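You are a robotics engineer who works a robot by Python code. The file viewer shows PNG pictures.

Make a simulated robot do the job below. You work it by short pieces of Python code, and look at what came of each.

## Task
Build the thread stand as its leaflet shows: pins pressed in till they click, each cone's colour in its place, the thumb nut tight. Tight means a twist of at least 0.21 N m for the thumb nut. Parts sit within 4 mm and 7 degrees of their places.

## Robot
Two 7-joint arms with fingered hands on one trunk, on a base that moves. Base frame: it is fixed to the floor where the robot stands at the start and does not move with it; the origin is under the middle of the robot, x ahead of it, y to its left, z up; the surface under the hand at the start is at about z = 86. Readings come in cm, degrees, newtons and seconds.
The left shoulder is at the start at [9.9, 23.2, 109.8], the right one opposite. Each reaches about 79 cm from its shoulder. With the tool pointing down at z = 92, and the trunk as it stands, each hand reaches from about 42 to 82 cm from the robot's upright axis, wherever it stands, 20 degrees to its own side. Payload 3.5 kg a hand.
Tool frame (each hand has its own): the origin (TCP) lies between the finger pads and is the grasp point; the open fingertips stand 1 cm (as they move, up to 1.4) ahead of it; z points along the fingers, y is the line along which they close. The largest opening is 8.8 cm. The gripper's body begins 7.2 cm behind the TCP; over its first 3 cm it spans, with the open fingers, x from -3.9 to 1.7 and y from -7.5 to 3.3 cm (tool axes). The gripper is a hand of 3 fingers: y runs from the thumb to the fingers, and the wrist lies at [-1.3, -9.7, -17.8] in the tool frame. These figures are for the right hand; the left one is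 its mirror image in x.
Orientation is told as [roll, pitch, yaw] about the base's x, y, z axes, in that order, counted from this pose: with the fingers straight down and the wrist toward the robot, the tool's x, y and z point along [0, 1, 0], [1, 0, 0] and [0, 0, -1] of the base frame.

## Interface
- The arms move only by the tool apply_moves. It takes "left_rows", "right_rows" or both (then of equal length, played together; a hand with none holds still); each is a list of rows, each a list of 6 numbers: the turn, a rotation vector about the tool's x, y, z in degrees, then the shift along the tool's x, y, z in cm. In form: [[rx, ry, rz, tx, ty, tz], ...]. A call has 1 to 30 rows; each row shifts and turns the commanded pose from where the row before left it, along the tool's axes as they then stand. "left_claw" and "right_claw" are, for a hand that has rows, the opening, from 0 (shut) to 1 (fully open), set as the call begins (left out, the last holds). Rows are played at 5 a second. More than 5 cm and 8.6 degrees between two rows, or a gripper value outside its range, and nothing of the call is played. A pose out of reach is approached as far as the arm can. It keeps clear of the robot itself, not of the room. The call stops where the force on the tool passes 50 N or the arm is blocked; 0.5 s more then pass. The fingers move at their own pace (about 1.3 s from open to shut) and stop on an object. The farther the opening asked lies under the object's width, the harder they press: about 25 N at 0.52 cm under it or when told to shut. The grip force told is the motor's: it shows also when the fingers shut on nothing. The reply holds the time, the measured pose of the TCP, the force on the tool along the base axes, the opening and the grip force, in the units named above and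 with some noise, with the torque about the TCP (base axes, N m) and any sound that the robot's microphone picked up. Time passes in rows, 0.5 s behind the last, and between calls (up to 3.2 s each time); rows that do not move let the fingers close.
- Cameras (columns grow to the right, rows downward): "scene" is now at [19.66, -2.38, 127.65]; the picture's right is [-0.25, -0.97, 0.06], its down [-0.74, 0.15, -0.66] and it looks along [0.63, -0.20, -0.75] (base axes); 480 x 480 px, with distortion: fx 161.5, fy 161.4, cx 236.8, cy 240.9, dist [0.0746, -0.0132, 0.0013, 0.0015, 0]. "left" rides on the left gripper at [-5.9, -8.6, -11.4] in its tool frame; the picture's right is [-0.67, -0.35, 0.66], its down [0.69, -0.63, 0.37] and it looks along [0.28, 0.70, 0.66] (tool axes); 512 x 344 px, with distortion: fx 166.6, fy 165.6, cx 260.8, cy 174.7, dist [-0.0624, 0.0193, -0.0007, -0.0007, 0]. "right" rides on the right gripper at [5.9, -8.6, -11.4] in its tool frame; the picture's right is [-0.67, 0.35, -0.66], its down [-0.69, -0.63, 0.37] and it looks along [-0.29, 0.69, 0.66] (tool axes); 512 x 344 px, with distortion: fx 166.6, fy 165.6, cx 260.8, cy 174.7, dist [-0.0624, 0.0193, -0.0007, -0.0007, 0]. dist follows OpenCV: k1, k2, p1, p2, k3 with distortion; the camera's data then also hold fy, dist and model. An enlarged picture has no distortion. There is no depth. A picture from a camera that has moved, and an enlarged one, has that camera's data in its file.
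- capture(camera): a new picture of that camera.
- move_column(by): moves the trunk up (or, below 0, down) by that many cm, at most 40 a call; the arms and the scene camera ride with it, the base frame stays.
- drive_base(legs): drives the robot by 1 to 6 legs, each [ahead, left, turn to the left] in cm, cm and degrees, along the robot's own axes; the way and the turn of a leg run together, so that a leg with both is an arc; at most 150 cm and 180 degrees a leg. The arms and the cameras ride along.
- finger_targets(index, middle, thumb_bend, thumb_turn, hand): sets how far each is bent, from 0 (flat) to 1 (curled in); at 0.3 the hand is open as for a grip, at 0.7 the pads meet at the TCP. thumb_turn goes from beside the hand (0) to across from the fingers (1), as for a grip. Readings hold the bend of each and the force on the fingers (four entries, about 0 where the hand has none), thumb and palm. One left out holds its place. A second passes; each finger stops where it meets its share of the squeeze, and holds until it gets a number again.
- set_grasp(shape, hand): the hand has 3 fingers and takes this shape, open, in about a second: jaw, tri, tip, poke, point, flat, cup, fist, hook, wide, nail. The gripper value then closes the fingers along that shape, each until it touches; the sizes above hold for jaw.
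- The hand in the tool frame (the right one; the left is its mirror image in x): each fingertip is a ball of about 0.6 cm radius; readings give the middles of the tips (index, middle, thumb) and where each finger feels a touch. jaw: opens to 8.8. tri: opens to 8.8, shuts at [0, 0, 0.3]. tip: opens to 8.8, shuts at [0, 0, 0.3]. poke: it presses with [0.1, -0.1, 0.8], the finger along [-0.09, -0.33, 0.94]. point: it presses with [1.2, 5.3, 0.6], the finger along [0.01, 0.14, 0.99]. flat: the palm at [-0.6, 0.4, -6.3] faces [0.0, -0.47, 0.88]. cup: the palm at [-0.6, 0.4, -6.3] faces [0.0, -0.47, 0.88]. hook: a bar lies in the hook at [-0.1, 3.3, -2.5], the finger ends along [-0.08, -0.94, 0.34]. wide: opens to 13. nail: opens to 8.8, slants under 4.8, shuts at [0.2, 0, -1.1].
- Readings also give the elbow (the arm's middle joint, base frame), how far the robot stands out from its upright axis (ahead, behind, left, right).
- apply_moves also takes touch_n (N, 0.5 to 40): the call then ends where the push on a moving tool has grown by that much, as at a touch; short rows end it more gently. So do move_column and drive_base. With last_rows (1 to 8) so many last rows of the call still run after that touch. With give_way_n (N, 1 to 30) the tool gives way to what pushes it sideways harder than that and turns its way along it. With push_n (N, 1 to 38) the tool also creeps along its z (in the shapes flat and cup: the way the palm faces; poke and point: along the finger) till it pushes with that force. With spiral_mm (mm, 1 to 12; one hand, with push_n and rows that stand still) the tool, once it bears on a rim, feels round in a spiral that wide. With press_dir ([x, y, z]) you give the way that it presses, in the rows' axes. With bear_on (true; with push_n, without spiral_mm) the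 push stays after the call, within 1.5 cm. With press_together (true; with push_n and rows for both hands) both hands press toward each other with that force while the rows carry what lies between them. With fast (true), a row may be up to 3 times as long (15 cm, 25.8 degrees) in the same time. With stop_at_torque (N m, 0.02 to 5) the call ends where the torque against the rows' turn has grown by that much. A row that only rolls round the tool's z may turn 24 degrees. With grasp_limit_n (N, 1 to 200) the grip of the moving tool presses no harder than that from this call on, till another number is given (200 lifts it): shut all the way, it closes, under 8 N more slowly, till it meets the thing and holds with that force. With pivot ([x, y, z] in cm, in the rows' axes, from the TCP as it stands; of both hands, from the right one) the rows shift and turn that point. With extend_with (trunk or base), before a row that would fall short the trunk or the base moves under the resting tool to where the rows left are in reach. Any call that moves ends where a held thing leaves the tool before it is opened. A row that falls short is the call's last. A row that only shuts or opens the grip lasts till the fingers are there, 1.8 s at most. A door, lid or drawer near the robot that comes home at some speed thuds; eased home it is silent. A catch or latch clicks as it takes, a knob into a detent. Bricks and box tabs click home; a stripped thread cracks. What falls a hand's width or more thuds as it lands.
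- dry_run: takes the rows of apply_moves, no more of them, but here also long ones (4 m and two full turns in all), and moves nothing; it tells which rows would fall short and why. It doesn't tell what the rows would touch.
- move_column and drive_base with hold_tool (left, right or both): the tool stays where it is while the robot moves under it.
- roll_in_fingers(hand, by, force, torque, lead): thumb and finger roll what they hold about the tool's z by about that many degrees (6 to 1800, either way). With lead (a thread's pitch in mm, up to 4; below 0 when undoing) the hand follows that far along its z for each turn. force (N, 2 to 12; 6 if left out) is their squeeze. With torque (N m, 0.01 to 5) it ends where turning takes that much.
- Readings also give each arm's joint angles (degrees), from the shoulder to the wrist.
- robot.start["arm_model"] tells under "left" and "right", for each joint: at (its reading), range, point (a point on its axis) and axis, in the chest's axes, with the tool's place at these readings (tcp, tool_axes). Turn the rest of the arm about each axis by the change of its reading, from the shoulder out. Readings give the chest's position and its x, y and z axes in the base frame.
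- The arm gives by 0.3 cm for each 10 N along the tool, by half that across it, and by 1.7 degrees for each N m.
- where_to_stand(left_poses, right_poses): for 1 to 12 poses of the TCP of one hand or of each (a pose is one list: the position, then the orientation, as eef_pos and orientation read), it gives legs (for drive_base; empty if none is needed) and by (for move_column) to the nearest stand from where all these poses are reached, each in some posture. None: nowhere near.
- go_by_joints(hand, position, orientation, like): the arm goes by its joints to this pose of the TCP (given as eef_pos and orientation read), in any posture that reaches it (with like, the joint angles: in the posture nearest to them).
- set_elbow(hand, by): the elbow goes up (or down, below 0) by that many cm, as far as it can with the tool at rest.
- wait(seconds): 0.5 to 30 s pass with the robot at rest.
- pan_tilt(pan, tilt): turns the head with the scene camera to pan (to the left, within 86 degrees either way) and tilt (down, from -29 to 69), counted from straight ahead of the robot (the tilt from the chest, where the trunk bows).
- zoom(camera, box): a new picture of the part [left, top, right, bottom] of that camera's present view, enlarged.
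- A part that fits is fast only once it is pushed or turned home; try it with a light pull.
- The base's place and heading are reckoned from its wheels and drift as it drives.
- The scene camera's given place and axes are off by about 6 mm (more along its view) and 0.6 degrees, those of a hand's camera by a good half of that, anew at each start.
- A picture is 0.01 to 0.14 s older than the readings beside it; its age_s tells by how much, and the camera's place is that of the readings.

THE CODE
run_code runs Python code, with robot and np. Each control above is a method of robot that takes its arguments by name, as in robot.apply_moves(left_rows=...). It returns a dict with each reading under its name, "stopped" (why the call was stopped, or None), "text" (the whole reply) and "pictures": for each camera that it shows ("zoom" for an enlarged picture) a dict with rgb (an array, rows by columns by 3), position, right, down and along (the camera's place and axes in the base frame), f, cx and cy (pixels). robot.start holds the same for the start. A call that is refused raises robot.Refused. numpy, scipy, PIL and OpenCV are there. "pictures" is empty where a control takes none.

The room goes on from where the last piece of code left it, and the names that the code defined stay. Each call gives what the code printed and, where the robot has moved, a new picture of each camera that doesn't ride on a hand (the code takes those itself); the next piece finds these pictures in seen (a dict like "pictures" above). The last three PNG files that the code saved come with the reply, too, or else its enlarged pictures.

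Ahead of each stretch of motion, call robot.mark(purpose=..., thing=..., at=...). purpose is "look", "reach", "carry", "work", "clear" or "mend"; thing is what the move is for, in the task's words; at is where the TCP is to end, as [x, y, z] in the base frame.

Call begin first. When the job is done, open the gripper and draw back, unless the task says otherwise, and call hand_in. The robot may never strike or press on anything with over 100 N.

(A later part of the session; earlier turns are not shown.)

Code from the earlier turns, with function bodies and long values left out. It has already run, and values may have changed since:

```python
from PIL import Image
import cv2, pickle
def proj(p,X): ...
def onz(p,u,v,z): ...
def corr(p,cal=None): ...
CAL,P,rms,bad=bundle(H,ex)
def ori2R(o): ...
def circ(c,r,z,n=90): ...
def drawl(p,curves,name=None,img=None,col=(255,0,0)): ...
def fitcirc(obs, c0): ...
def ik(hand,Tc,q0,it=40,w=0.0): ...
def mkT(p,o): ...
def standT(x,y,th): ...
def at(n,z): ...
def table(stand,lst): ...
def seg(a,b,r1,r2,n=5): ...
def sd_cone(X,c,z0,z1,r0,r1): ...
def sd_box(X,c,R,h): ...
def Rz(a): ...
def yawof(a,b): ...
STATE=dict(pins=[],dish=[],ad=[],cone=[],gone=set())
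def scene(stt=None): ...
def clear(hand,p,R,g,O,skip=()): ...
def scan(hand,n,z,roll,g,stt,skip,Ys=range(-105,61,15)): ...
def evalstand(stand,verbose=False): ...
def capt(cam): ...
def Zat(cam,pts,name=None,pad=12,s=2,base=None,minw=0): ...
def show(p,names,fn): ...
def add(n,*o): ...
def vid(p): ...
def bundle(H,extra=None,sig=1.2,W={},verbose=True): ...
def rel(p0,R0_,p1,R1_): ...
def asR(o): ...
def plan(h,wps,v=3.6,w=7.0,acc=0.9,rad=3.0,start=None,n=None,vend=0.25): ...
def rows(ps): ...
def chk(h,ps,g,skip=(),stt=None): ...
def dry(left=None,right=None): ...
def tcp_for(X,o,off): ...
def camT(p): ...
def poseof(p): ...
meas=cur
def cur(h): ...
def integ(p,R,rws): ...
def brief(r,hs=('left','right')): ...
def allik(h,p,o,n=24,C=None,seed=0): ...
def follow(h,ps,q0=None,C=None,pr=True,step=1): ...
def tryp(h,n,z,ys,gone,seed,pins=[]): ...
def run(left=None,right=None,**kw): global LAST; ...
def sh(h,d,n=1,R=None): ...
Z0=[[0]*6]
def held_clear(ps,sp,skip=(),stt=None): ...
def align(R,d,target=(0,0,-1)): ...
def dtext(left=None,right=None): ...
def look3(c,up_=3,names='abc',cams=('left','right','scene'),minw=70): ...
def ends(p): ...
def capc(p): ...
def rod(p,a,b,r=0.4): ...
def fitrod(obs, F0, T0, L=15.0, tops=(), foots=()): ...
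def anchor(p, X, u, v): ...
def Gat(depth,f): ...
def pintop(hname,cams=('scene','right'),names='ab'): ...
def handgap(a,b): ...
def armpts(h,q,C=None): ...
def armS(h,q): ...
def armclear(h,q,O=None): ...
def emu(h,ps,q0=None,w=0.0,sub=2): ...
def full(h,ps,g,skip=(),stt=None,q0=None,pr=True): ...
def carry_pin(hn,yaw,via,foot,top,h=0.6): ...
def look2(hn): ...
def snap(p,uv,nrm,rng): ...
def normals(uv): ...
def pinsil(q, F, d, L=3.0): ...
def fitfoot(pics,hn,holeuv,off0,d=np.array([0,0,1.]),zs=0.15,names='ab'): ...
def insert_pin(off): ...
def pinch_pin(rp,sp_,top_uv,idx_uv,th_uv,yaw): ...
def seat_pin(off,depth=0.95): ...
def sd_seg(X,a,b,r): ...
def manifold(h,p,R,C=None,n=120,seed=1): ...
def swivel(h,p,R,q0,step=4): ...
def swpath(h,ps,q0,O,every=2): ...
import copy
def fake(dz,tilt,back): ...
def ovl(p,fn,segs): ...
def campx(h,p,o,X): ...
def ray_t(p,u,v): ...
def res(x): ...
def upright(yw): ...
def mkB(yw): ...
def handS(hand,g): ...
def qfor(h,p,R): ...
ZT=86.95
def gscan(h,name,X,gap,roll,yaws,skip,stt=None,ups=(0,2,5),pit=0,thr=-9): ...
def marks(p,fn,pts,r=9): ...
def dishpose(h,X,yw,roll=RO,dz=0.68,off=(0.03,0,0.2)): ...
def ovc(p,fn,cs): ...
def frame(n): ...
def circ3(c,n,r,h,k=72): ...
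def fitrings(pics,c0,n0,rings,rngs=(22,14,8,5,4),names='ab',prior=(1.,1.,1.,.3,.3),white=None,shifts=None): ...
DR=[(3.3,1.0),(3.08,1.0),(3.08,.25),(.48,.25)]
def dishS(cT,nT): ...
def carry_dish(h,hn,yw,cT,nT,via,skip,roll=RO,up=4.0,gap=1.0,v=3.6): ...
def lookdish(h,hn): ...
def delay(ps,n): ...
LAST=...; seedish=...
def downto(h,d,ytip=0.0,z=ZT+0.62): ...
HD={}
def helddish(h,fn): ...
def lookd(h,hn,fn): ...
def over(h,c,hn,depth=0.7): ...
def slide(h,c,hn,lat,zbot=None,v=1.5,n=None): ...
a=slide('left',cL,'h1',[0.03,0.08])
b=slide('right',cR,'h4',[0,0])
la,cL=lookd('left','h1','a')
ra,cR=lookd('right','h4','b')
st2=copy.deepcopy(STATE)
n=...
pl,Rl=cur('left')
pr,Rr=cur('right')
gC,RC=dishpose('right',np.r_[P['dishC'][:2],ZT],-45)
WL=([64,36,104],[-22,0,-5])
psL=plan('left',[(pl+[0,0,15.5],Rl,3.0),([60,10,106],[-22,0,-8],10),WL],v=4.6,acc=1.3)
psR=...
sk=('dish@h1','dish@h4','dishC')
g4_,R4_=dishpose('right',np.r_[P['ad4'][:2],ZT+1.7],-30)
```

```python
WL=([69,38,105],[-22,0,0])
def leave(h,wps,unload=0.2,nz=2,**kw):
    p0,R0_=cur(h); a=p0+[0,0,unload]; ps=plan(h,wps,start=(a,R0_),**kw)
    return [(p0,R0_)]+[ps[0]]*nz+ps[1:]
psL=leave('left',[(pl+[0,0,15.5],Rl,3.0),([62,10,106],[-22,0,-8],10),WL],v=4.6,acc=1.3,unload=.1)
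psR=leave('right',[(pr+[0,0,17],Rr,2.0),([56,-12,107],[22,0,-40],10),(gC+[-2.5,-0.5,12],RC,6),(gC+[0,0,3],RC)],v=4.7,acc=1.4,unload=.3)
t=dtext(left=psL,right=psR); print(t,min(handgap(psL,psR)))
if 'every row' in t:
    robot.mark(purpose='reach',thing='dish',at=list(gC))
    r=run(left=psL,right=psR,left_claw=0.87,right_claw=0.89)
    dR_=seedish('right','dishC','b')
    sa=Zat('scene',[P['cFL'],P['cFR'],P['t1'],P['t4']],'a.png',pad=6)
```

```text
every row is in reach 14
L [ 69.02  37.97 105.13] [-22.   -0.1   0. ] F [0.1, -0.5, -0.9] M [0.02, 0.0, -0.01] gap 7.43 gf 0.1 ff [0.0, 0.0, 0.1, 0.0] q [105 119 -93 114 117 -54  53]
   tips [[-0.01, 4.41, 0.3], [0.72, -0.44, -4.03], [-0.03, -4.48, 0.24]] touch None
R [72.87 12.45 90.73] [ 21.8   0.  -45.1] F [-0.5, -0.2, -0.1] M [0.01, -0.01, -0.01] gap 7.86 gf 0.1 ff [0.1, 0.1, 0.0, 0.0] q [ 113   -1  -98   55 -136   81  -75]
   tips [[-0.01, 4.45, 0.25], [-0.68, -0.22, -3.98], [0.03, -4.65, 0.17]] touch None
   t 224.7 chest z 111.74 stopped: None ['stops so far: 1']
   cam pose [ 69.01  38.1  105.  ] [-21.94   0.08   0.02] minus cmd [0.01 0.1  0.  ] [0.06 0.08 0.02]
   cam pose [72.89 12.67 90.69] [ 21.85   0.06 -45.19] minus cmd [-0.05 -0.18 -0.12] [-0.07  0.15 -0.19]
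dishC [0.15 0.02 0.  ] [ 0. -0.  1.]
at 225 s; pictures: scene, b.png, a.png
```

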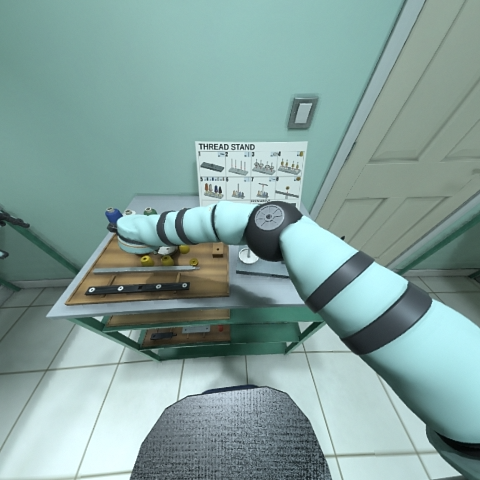

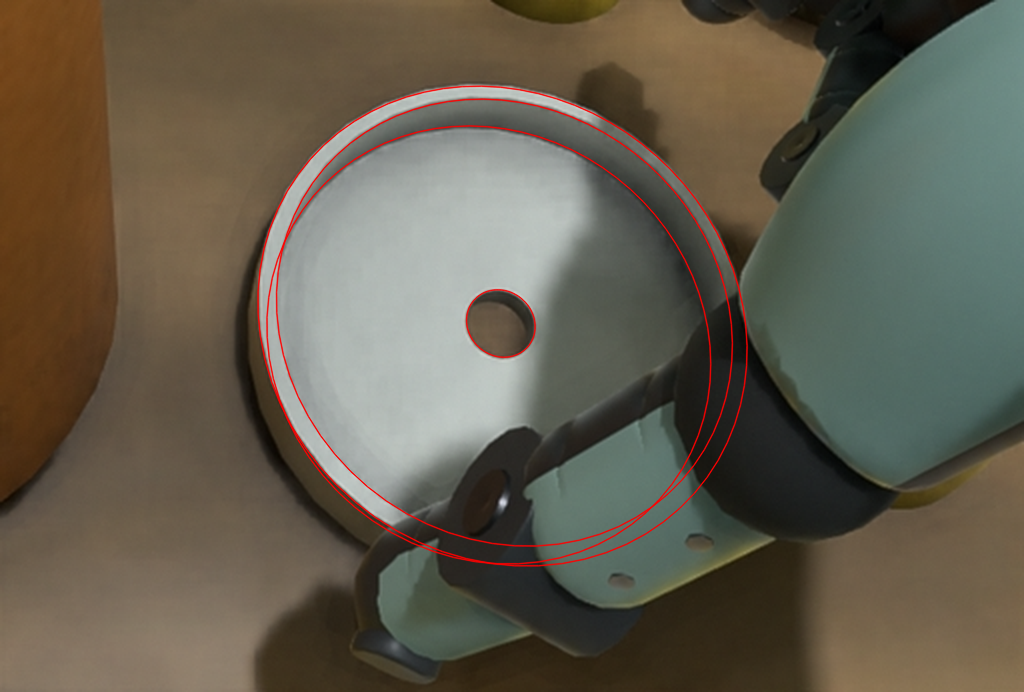

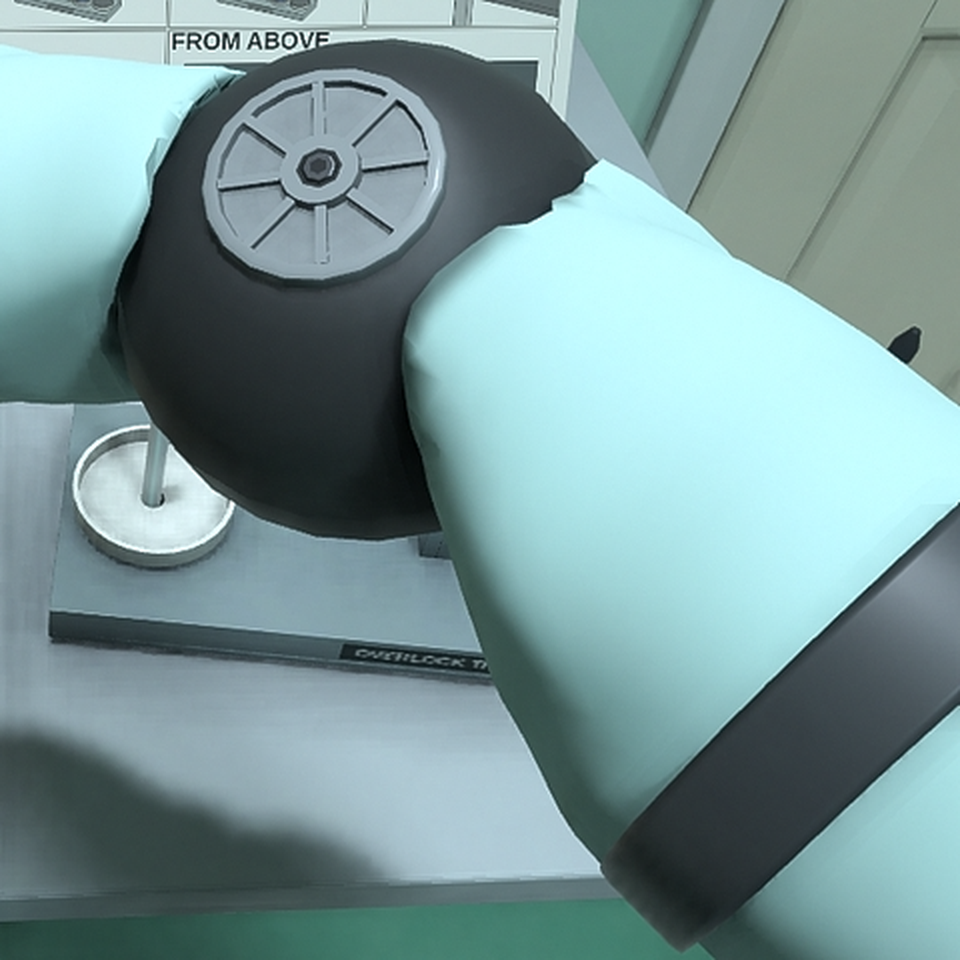

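```python
r=run(right=downto('right',dR_,-0.08,z=ZT+0.68),touch_n=3)
r=run(right=Z0,right_claw=0.6,grasp_limit_n=7)
helddish('right','b'); STATE['gone'].add('dishC')
psR,hovR,RpR=carry_dish('right','h2',-17,*HD['right'],[[65,2,105.5]],(),up=9,gap=0.8)
```

```text
R [73.16 12.67 87.6 ] [ 21.8   0.  -45.1] F [-0.1, -0.6, 1.1] M [0.02, -0.01, 0.0] gap 7.86 gf 0.0 ff [0.1, 0.1, 0.0, 0.0] q [ 110   -4  -99   51 -137   78  -74]
   tips [[-0.01, 4.45, 0.25], [-0.68, -0.22, -3.98], [0.03, -4.65, 0.17]] touch None
   t 226.5 chest z 111.74 stopped: None ['stops so far: 1']
   cam pose [73.17 12.83 87.67] [ 21.72   0.03 -45.3 ] minus cmd [-0.04 -0.17 -0.2 ] [-0.17  0.22 -0.3 ]
R [73.17 12.79 87.76] [ 21.8   0.1 -45.1] F [-0.46, 0.2, 1.12] M [0.07, 0.07, 0.04] gap 6.43 gf 6.6 ff [4.7, 0.0, 6.8, 0.1] q [ 110   -4  -99   51 -137   78  -74]
   tips [[-0.05, 3.58, 0.33], [-0.69, -0.38, -4.42], [0.08, -3.75, 0.31]] touch [[0.0, 3.32, 0.29], None, [-0.12, -3.63, 0.37]]
   t 227.6 chest z 111.74 stopped: None ['stops so far: 1']
   cam pose [73.17 12.9  87.77] [ 21.77   0.1  -45.13] minus cmd [-0.03 -0.1  -0.1 ] [-0.09  0.23 -0.13]
right [73.03 12.93 87.22] [0.05 0.07 1.  ] (array([-0.28, -0.13,  0.48]), array([ 0.45, -0.01, -0.89]))
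[array([ 2.71, -2.54,  0.2 ]), array([-2.38,  2.74,  0.35])]
right rows 21 hand ((1.3, 'ad1', 2), 0) arm ((6.0, 'ad3'), 0) joint margin (17, 4, 21) ikerr 0.0 end q [ 111   85  -91  127 -121   57 -109]
[(1.3, 'ad2'), (1.4, 'ad2'), (1.6, 'ad2'), (1.8, 'orange'), (2.0, 'orange'), (2.6, 'orange'), (3.8, 'orange'), (5.2, 'black'), (5.9, 'black'), (7.2, 'black'), (7.9, 'red'), (8.7, 'red'), (9.3, 'pin@h1'), (6.3, 'pin@h1'), (3.5, 'pin@h1'), (2.5, 'pin@h1'), (2.1, 'pin@h1'), (2.0, 'pin@h1'), (2.2, 'pin@h2'), (1.9, 'pin@h2'), (1.0, 'pin@h2'), (0.5, 'pin@h2')]
down [(2.6, 'pin@h2'), (1.2, 'pin@h2'), (0.9, 'pin@h2'), (0.8, 'pin@h2'), (0.8, 'pin@h2'), (0.7, 'pin@h2'), (0.7, 'pin@h2'), (0.6, 'pin@h2')] open (0.6, 'pin@h2', 14)
every row is in reach
at 228 s; pictures: scene, b.png
```

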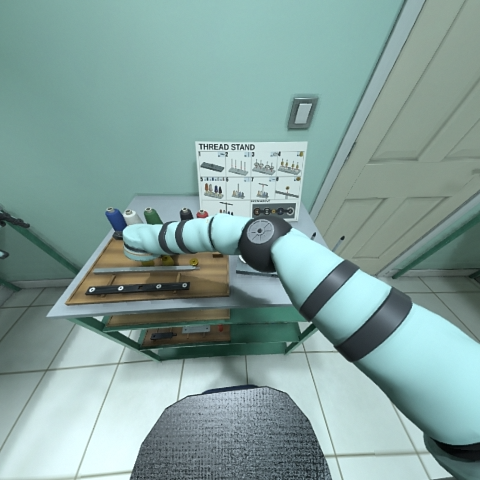

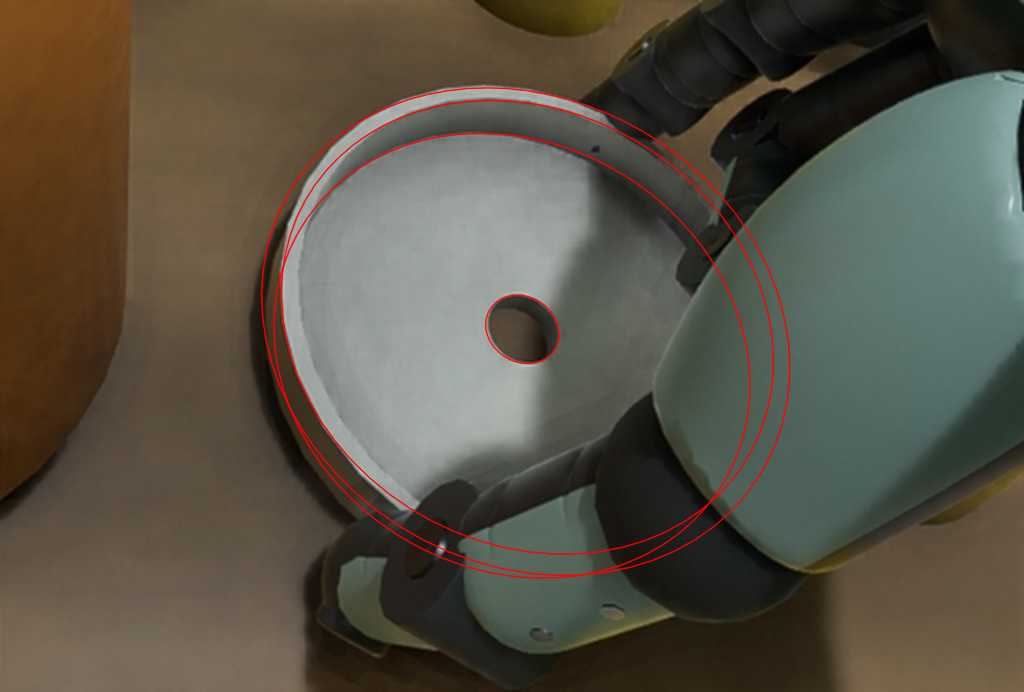

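```python
a=Zat('right',list(circ(np.r_[P['dishC'][:2],ZT],3.8,ZT+1,8)),'b.png',pad=8)
cD,nD=fitrings([a],np.r_[73.15,12.8,ZT+.03],[0,0,1.],DR,rngs=(12,8,6,5,4),prior=(1,1,.03,.01,.01),names='c'); pm,Rm=poseof(a); HD['right']=(Rm.T@(cD-pm),Rm.T@nD); print(cD,nD,HD['right'])
psR,hovR,RpR=carry_dish('right','h2',-17,*HD['right'],[[65,2,105.5]],(),up=9,gap=0.8)
robot.mark(purpose='carry',thing='dish',at=list(tcp_for(P['h2'],RpR,HD['right'][0])))
r=run(right=psR)
ra,cR=lookd('right','h2','b')
```

```text
[73.14 12.8  86.98] [-0.   -0.02  1.  ] (array([-0.38,  0.04,  0.7 ]), array([ 0.36,  0.01, -0.93]))
right rows 21 hand ((1.3, 'ad1', 2), 0) arm ((6.0, 'ad3'), 0) joint margin (17, 4, 20) ikerr 0.0 end q [ 111   85  -91  127 -121   57 -109]
[(1.0, 'ad2'), (1.2, 'ad2'), (1.4, 'ad2'), (2.0, 'orange'), (2.2, 'orange'), (2.8, 'orange'), (4.0, 'orange'), (4.9, 'black'), (5.6, 'black'), (6.9, 'black'), (7.6, 'red'), (8.4, 'red'), (9.1, 'pin@h1'), (6.0, 'pin@h1'), (3.2, 'pin@h1'), (2.2, 'pin@h1'), (2.2, 'pin@h1'), (2.1, 'pin@h2'), (2.0, 'pin@h2'), (1.8, 'pin@h2'), (1.1, 'pin@h2'), (0.5, 'pin@h2')]
down [(2.9, 'pin@h2'), (1.3, 'pin@h2'), (0.8, 'pin@h2'), (0.8, 'pin@h2'), (0.7, 'pin@h2'), (0.7, 'pin@h2'), (0.6, 'pin@h2'), (0.6, 'pin@h2')] open (0.6, 'pin@h2', 14)
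every row is in reach
R [ 56.14 -19.14 103.13] [ 22.1   0.  -17.2] F [-0.2, 0.6, 0.5] M [0.04, 0.04, -0.01] gap 6.05 gf 6.9 ff [5.7, 0.0, 5.4, 0.1] q [ 110   84  -90  127 -122   58 -108]
   tips [[0.04, 3.66, 0.37], [-0.75, -0.19, -4.96], [-0.07, -3.65, 0.37]] touch [[-0.12, 3.34, 0.24], None, [-0.15, -3.26, 0.1]]
   t 232.9 chest z 111.86 stopped: None ['stops so far: 1']
   cam pose [ 56.07 -19.07 103.2 ] [ 22.03   0.11 -17.29] minus cmd [ 0.01 -0.05 -0.05] [ 0.06  0.09 -0.29]
right dish [ 56.12 -19.31 102.42] [-0.   -0.05  1.  ] minus top [ 0.04 -0.19  0.76] top px [479. 343.]
at 233 s; pictures: scene, c.png, b.png
```

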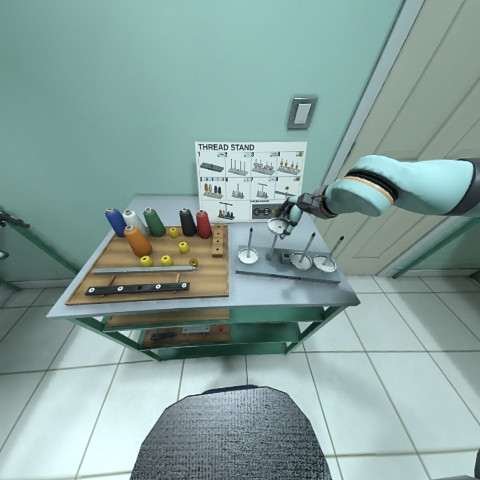

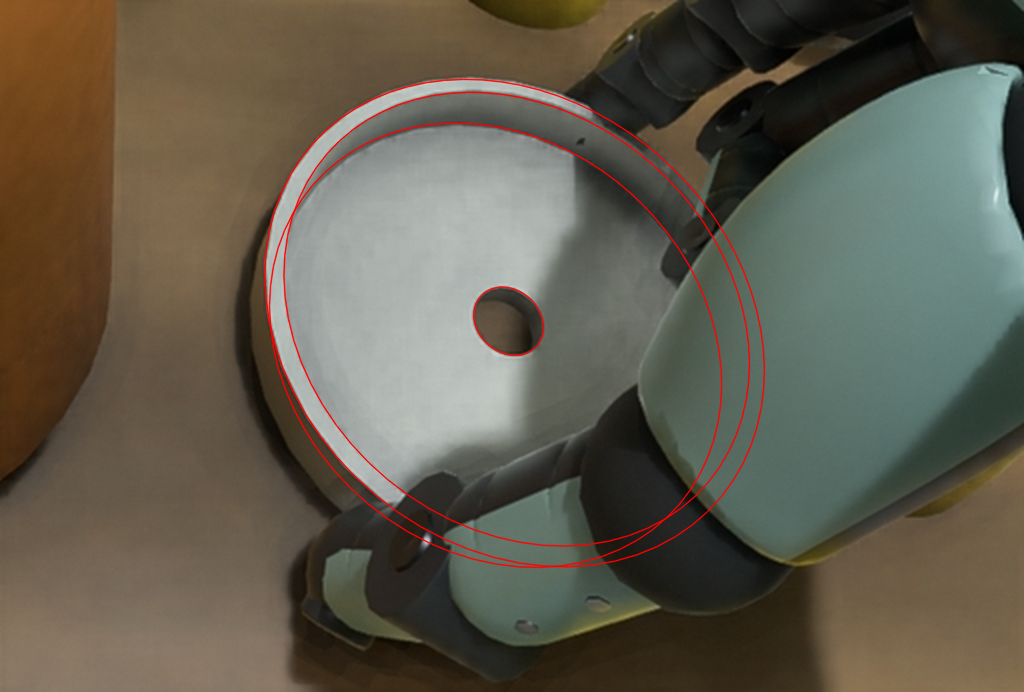

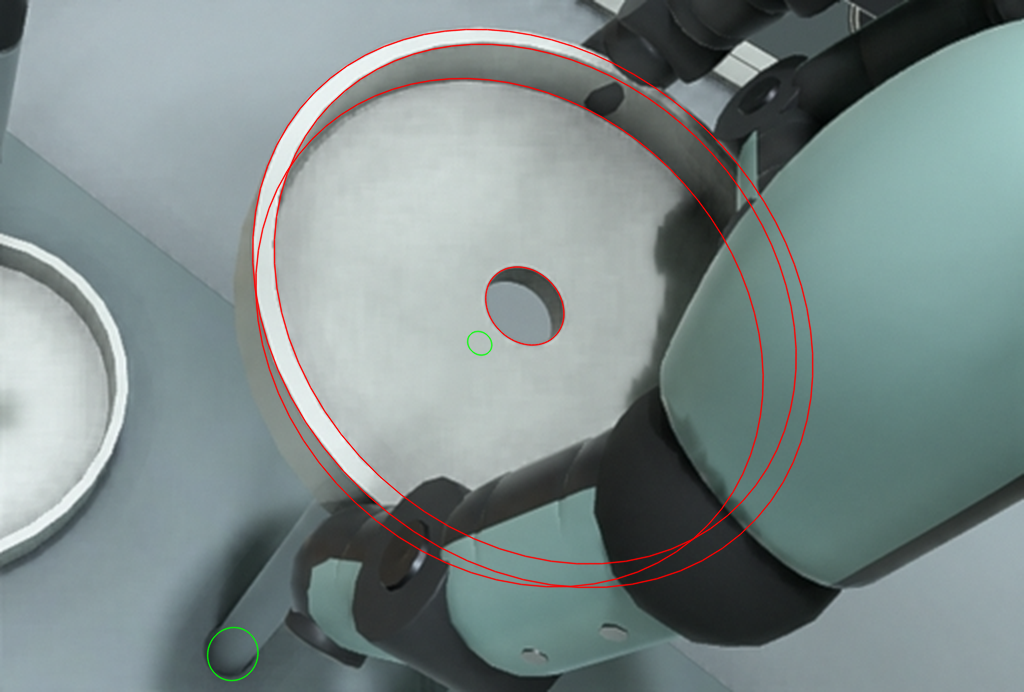

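```python
r=run(right=over('right',cR,'h2'),touch_n=2.5)
ra,cR=lookd('right','h2','b')
pm,Rm=poseof(ra); cT=Rm.T@(cR-pm); print(cT)
u=(P['t2']-P['h2']); u/=np.linalg.norm(u); uT=Rm.T@u
for z in (-2.6,-4.1,-6.3,-8,-10): print(z,(cT+uT*(z-cT[2])/uT[2]).round(2))
```

```text
R [ 56.04 -19.04 101.85] [ 22.1   0.  -17.2] F [1.0, -0.2, 0.2] M [0.01, 0.04, 0.03] gap 6.05 gf 7.1 ff [5.7, 0.0, 5.5, 0.0] q [ 109   84  -90  128 -125   57 -106]
   tips [[0.04, 3.66, 0.37], [-0.75, -0.19, -4.96], [-0.07, -3.65, 0.37]] touch [[-0.11, 3.26, 0.29], None, [0.0, -3.21, 0.18]]
   t 234.2 chest z 111.86 stopped: None ['stops so far: 1']
   cam pose [ 56.   -18.89 101.79] [ 21.99   0.15 -17.24] minus cmd [-0.02 -0.06  0.  ] [ 0.03  0.15 -0.24]
right dish [ 56.06 -19.13 101.01] [-0.01 -0.06  1.  ] minus top [-0.02 -0.01 -0.65] top px [537. 297.]
[-0.49  0.13  0.64]
-2.6 [ 0.74  0.15 -2.6 ]
-4.1 [ 1.3   0.16 -4.1 ]
-6.3 [ 2.13  0.18 -6.3 ]
-8 [ 2.78  0.19 -8.  ]
-10 [  3.53   0.21 -10.  ]
at 234 s; pictures: scene, b.png
```

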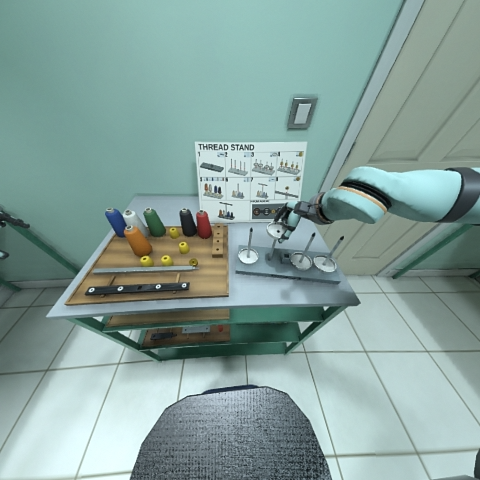

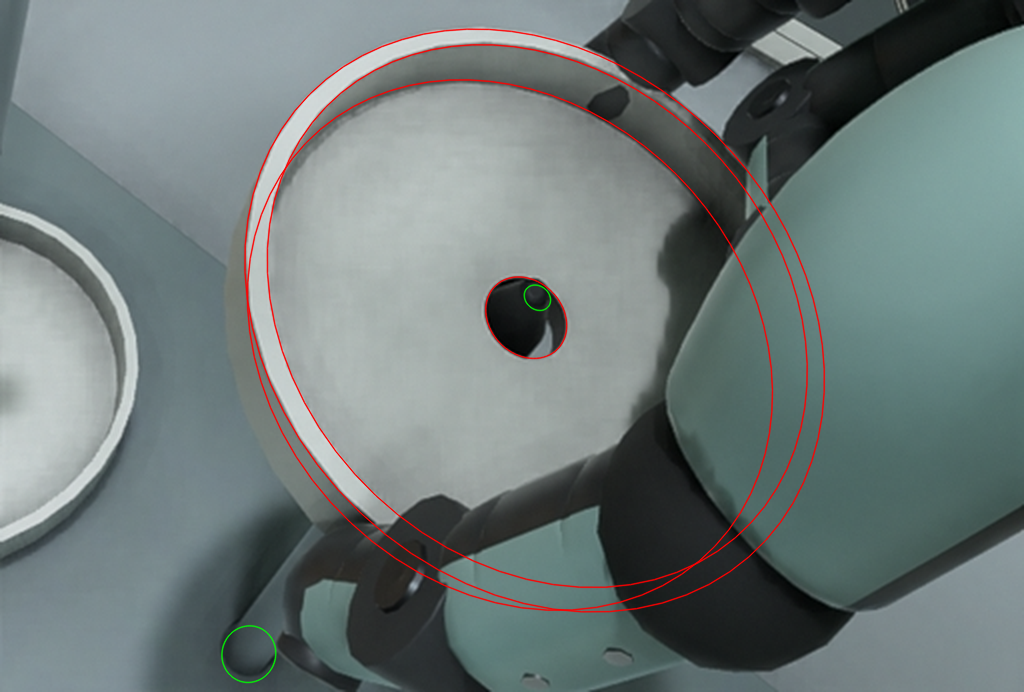

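```python
p0,R0_=cur('right'); R1=ori2R([24,0,-17]); lean=P['h2']-P['t2']; c0=p0+R0_@cT; dz=cR[2]-P['h2'][2]-0.22
ca=c0+[0.02,0.07,-0.7]; cb=c0+[0.02+lean[0]*.9,0.07+lean[1]*.8,-dz]; cm=ca+(cb-ca)*.25
ps=plan('right',[(ca-R0_@cT,R0_,.3),(cm-R1@cT,R1,1),(cb-R1@cT,R1)],v=1.3,acc=.35,vend=.12)
c=chk('right',ps,6.3,('pin@h2',)); print(c,chk('right',ps[-1:],7.6,('pin@h2',)))
if c[0][0]>0.4:
    r=run(right=ps); ra,cR=lookd('right','h2','b')
```

```text
((1.4, 'socket', 13), 12) ((1.4, 'socket', 13), 0)
R [ 56.02 -18.69  89.21] [ 23.9   0.  -16.7] F [1.1, -0.1, 4.2] M [0.05, 0.14, 0.05] gap 6.01 gf 6.6 ff [6.4, 0.1, 9.3, 0.0] q [  89   77  -94  126 -152   48  -87]
   tips [[0.04, 3.66, 0.37], [-0.75, -0.19, -4.96], [0.08, -3.62, 0.33]] touch [[-0.06, 3.3, 0.26], None, [-0.23, -3.54, 0.38]]
   t 236.9 chest z 111.88 stopped: None ['stops so far: 1']
   cam pose [ 56.04 -18.82  89.17] [ 24.01   0.1  -16.75] minus cmd [ 0.04 -0.28 -0.05] [0.04 0.1  0.25]
right dish [ 56.09 -19.06  88.43] [-0.03  0.06  1.  ] minus top [  0.01   0.06 -13.23] top px [ 1495. -1094.]
at 237 s; pictures: scene, b.png
```

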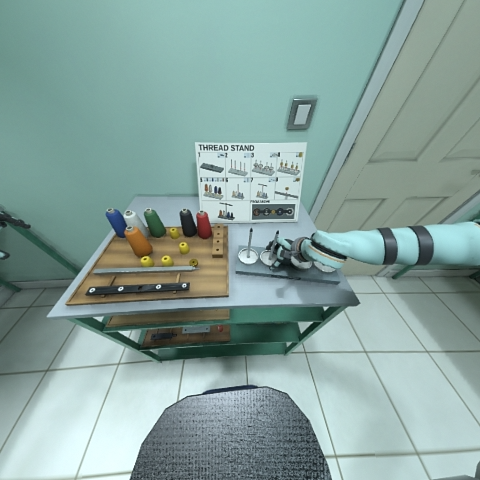

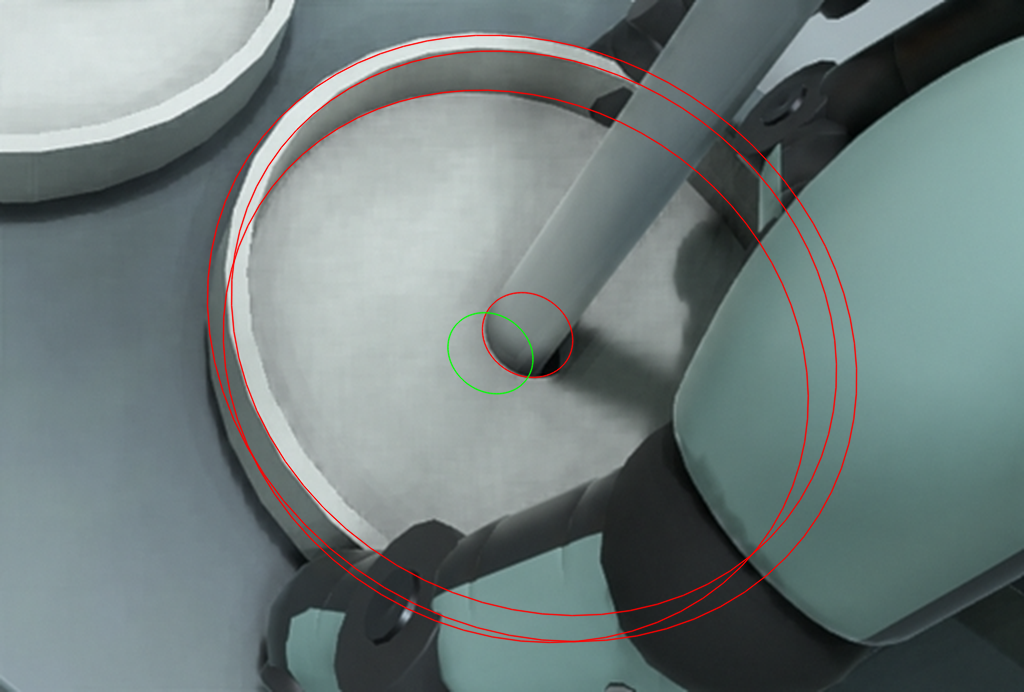

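```python
STATE['dish']=['h1','h2','h3','h4']
pr,Rr=cur('right'); HA=2.35
g4,R4=dishpose('right',np.r_[P['ad4'][:2],ZT],-36,dz=HA,off=(0,-.05,.3))
psR=leave('right',[(pr+[0,0,16.5],Rr,2.0),([60,0,106],[22,0,-30],10),(g4+[-1,-1,10],R4,5),(g4+[0,0,3],R4)],v=4.7,acc=1.4,unload=.25)
sk=('dish@h2','ad4'); a=full('right',psR,7.6,skip=sk); print([clear('right',p,R,7.6,scene(),sk)[0] for p,R in psR],clear('right',g4,R4,4.2,scene(),sk)); t=dtext(right=psR+[(g4,R4)]); print(t)
AR=[(1.2,3.15),(.5,3.15),(1.7,0)]
def seead(h,n,fn,sc=None):
    c=np.r_[P[n][:2],ZT]; a=Zat(h,list(circ(c,2.2,ZT,8))+[c+[0,0,5]],fn+'.png',pad=12)
    cD,nD=fitrings([a],c,[0,0,1.],AR,rngs=(20,12,7,5,4),prior=(1,1,.02,.01,.01),names=fn); pm,Rm=poseof(a); print(n,cD-c,nD); return cD-pm
if 'every row' in t and a['hand']>0.3:
    robot.mark(purpose='reach',thing='adaptor',at=list(g4))
    r=run(right=psR,right_claw=0.86)
    dR_=seead('right','ad4','b')
    sa=Zat('scene',[P['cFL'],P['cFR'],P['t1'],P['t4']],'a.png',pad=6)
```

```text
right rows 21 hand ((0.5, 'pin@h2', 14), 0) arm ((1.8, 'pin@h3'), 0) joint margin (12, 5, 0) ikerr 0.0 end q [ 117   -4  -94   61 -137   81  -76]
[0.5, 0.5, 0.5, 0.5, 0.5, 0.5, 0.7, 3.3, 4.4, 5.1, 3.8, 4.2, 6.5, 9.2, 11.0, 10.5, 10.3, 7.6, 4.3, 2.6, 1.9, 1.7] (0.5, 'mast', 24)
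every row is in reach
R [68.39 18.77 92.46] [ 21.7  -0.1 -35.8] F [0.2, 0.0, -1.0] M [0.0, 0.0, 0.01] gap 7.52 gf 0.0 ff [0.1, 0.0, 0.0, 0.2] q [ 114   -3  -91   62 -143   85  -78]
   tips [[0.06, 4.39, 0.26], [-0.71, -0.28, -3.91], [0.05, -4.4, 0.17]] touch None
   t 242.2 chest z 111.58 stopped: None ['stops so far: 1']
   cam pose [68.32 18.71 92.42] [ 21.84  -0.05 -35.84] minus cmd [ 0.03 -0.29 -0.16] [-0.16  0.05  0.16]
ad4 [ 0.14 -0.1  -0.32] [ 0.02 -0.05  1.  ]
at 242 s; pictures: scene, b.png, a.png
```

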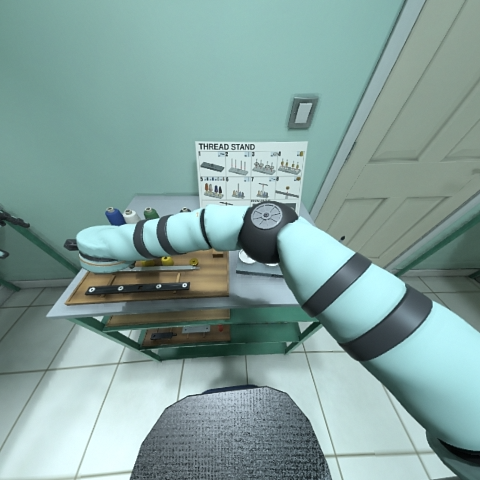

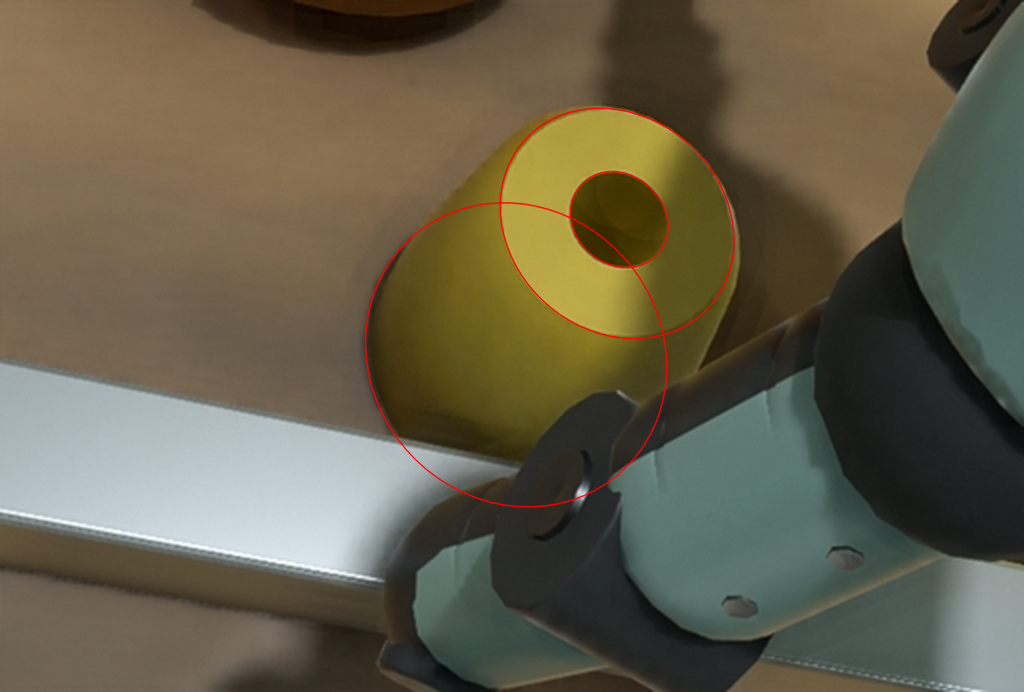

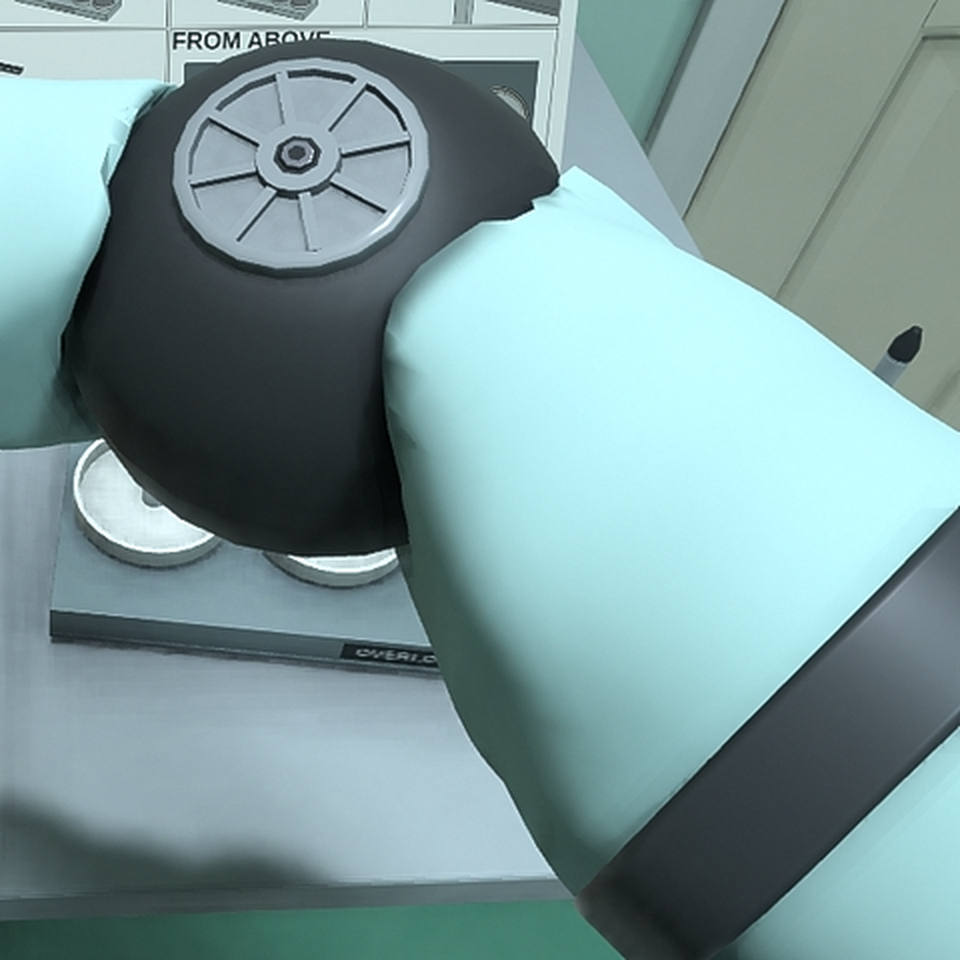

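```python
def fitrings(pics,c0,n0,rings,rngs=(22,14,8,5,4),names='ab',prior=(1.,1.,1.,.3,.3),shifts=None):
    qs=[corr(p) for p in pics]; x=np.r_[c0,n0[0]/n0[2],n0[1]/n0[2]]; x0=x.copy(); shifts=shifts or [np.zeros(2)]*len(pics); pw=6/np.array(prior,float)
    pr=lambda q,x,r,h,s:proj(q,circ3(x[:3],[x[3],x[4],1],r,h))+s
    for rng in rngs:
        A=[];b=[]
        for p,q,s in zip(pics,qs,shifts):
            H,W=p['rgb'].shape[:2]
            for r,h in rings:
                c=pr(q,x,r,h,s); nr=normals(c); J=np.stack([(pr(q,x+e*1e-3,r,h,s)-c)/1e-3 for e in np.eye(5)],2); sc=np.linalg.norm(J[:,:,:2],axis=(1,2))/1.4
                ok=(c[:,0]>rng+3)&(c[:,0]<W-rng-3)&(c[:,1]>rng+3)&(c[:,1]<H-rng-3)
                if ok.sum()<3: continue
                t,g=snap(p,c[ok],nr[ok],int(rng))
                for n_,J_,t_,g_,s_ in zip(nr[ok],J[ok],t,g,sc[ok]):
                    w=min(g_/4,1)/s_/0.03; A.append(n_@J_*w); b.append(t_*w)
        A=np.array(A);b=np.array(b); d=np.zeros(5); fs=max(1,rng/5)
        for it in range(12):
            w=1/(1+((A@d-b)/fs)**2) if it else np.ones(len(b))*.5
            d=np.linalg.solve(A.T@(A*w[:,None])+np.diag(pw**2),A.T@(w*b)+pw**2*(x0-x))
        x=x+d
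    n=np.array([x[3],x[4],1]); n/=np.linalg.norm(n)
    for p,q,s,nm in zip(pics,qs,shifts,names):
        im=p['rgb'].copy()
        for r,h in rings: cv2.polylines(im,[np.round(pr(q,x,r,h,s)*16).astype(np.int32)],True,(255,0,0),1,cv2.LINE_AA,4)
        Image.fromarray(im).save(nm+'.png')
    return x[:3],n
AR=[(1.18,3.15),(.49,3.15),(1.68,0)]
dR_=seead('right','ad4','a')
def downad(h,d,ytip=-0.06,z=ZT+HA):
    p0,R0_=cur(h); ctr=p0+d; g=tcp_for(np.r_[ctr[:2],z],R0_,[0,ytip,0.3])
    return plan(h,[(g+[0,0,1.8],R0_,.8),(g,R0_)],v=.55,acc=.5,n=7)
r=run(right=downad('right',dR_),right_claw=0.46,touch_n=3)
if not r['stopped']:
    r=run(right=Z0,right_claw=0.15,grasp_limit_n=7)
    def heldad(h,fn,tilt=.05):
        pm,Rm=meas(h); c=pm+Rm@[0,-.1,.3]-[0,0,HA]; a=Zat(h,list(circ(c,2.2,c[2],8))+[c+[0,0,4.5]],fn+'.png',pad=12)
        cD,nD=fitrings([a],c,[0,0,1.],AR,rngs=(24,14,8,5,4),prior=(1,1,.1,tilt,tilt),names=fn); pm,Rm=poseof(a); HD[h]=(Rm.T@(cD-pm),Rm.T@nD); print(h,cD,nD,HD[h])
        print([ (frame(nD).T@(pm+Rm@t-cD)).round(2) for t in (LAST[h+'_fingertips'][0],LAST[h+'_fingertips'][2])]); return a
    a=heldad('right','b')
```

```text
ad4 [ 0.06 -0.13 -0.  ] [ 0. -0.  1.]
R [68.48 19.01 89.44] [ 21.7  -0.1 -35.8] F [-0.1, 0.0, 0.2] M [0.01, 0.02, -0.01] gap 3.95 gf 0.0 ff [0.0, 0.0, 0.0, 0.0] q [ 111   -6  -93   60 -144   83  -76]
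   tips [[0.02, 2.61, 0.25], [-0.67, -0.38, -3.95], [0.01, -2.68, 0.3]] touch None
   t 244.0 chest z 111.58 stopped: None ['stops so far: 1']
   cam pose [68.35 19.14 89.36] [ 21.9   -0.03 -35.87] minus cmd [ 0.01 -0.01 -0.22] [-0.1   0.03  0.13]
R [68.47 19.02 89.43] [ 21.7  -0.1 -35.8] F [0.37, 0.13, -0.2] M [-0.05, 0.01, -0.02] gap 2.57 gf 6.8 ff [5.5, 0.0, 5.5, 0.0] q [ 111   -6  -93   60 -144   83  -76]
   tips [[0.09, 1.82, 0.33], [-0.67, -0.3, -4.37], [0.02, -1.72, 0.23]] touch [[0.05, 1.43, 0.33], None, [-0.01, -1.32, 0.36]]
   t 245.1 chest z 111.58 stopped: None ['stops so far: 1']
   cam pose [68.35 19.15 89.36] [ 21.9   -0.03 -35.86] minus cmd [ 0.01 -0.   -0.22] [-0.1   0.04  0.14]
right [68.48 19.21 86.74] [-0.01 -0.03  1.  ] (array([-0.86,  0.07,  2.47]), array([ 0.34,  0.01, -0.94]))
[array([ 1.48, -0.88,  2.36]), array([-1.44,  1.11,  2.39])]
at 245 s; pictures: scene, a.png, b.png
```

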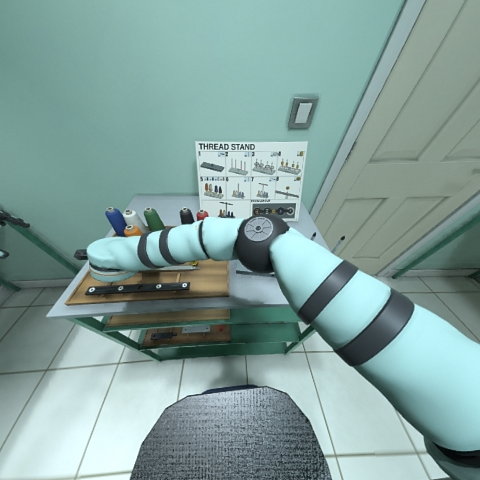

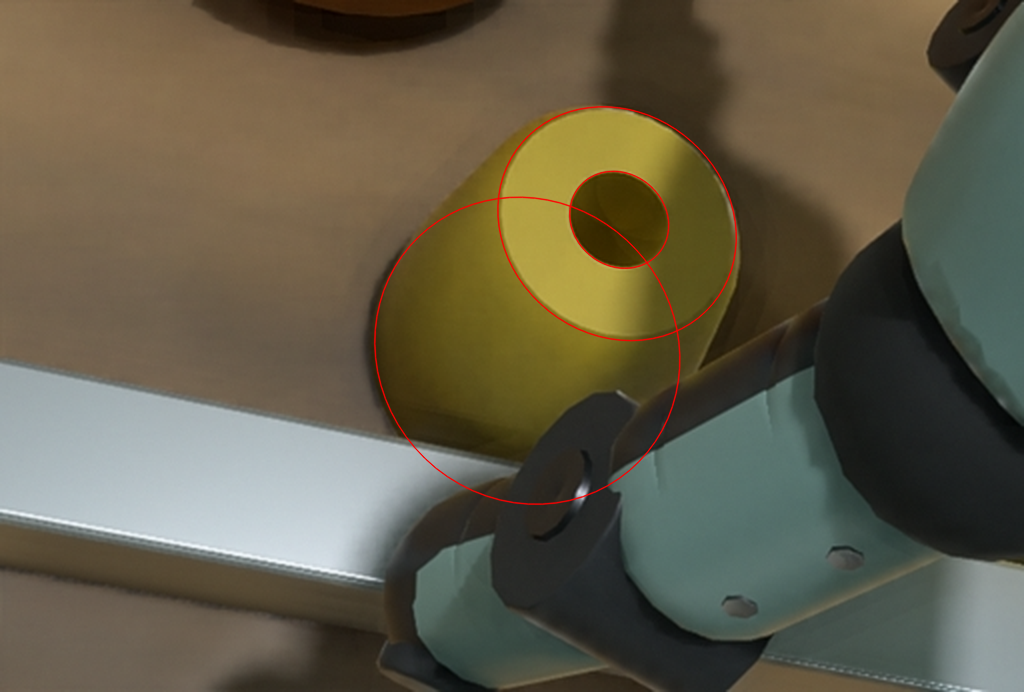

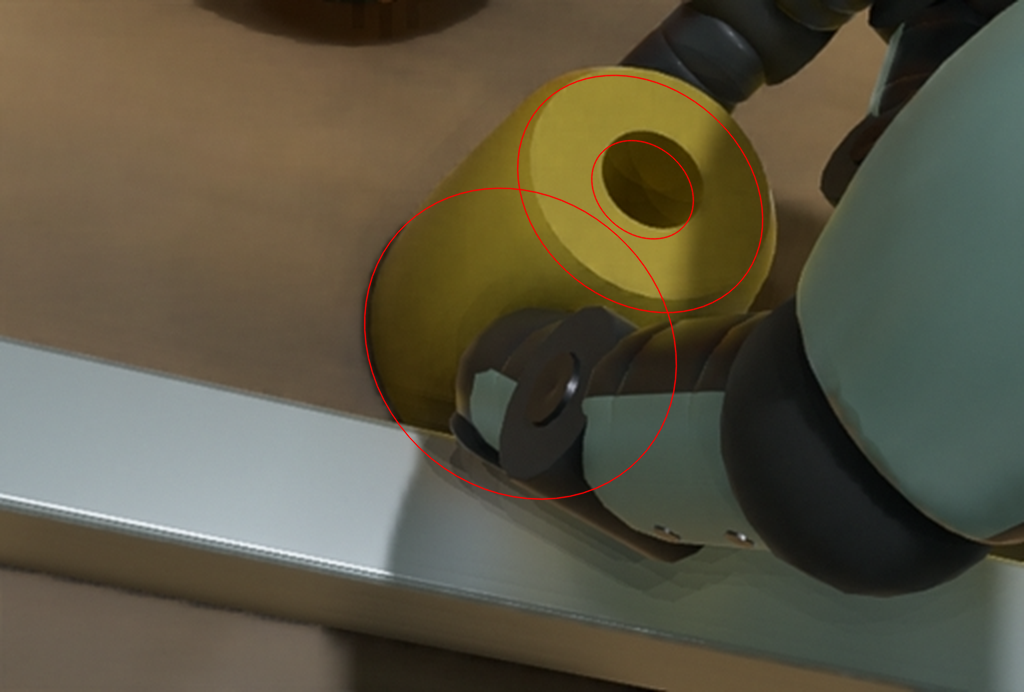

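```python
def toolray(p,u,v):
    pm,Rm=poseof(p); a=onz(corr(p),u,v,70); b=onz(corr(p),u,v,80); return Rm.T@(b-pm),Rm.T@(a-b)/np.linalg.norm(a-b)
o_,d_=toolray(a,653,179); X=o_+d_*(0.05-o_[1])/d_[1]; pm,Rm=poseof(a); print(X,pm+Rm@X)
for H in (3.15,3.3,3.45):
    AR=[(1.15,H),(.48,H),(1.7,0)]
    X=onz(corr(a),653,179,ZT+H); cD,nD=fitrings([a],X-[0,0,H],[0,0,1.],AR[:2],rngs=(8,5,4),prior=(1,1,.01,.005,.005),names='a')
    im=a['rgb'].copy()
    for r_,h_ in AR: cv2.polylines(im,[np.round(proj(corr(a),circ3(cD,nD,r_,h_))*16).astype(np.int32)],True,(255,0,0),1,cv2.LINE_AA,4)
    Image.fromarray(im[30:560,330:830]).save('h%d.png'%int(H*100)); print(H,cD,Rm.T@(cD+[0,0,H]-pm))
Image.fromarray(np.hstack([np.array(Image.open('h%d.png'%int(H*100))) for H in (3.15,3.3,3.45)])).save('b.png')
```

```text
[ 0.31  0.05 -0.75] [68.39 19.13 90.17]
3.15 [68.44 19.1  86.95] [ 0.29  0.11 -0.69]
3.3 [68.35 19.17 86.95] [ 0.35 -0.   -0.82]
3.45 [68.27 19.24 86.95] [ 0.42 -0.11 -0.96]
at 245 s; pictures: a.png, h345.png, b.png
```

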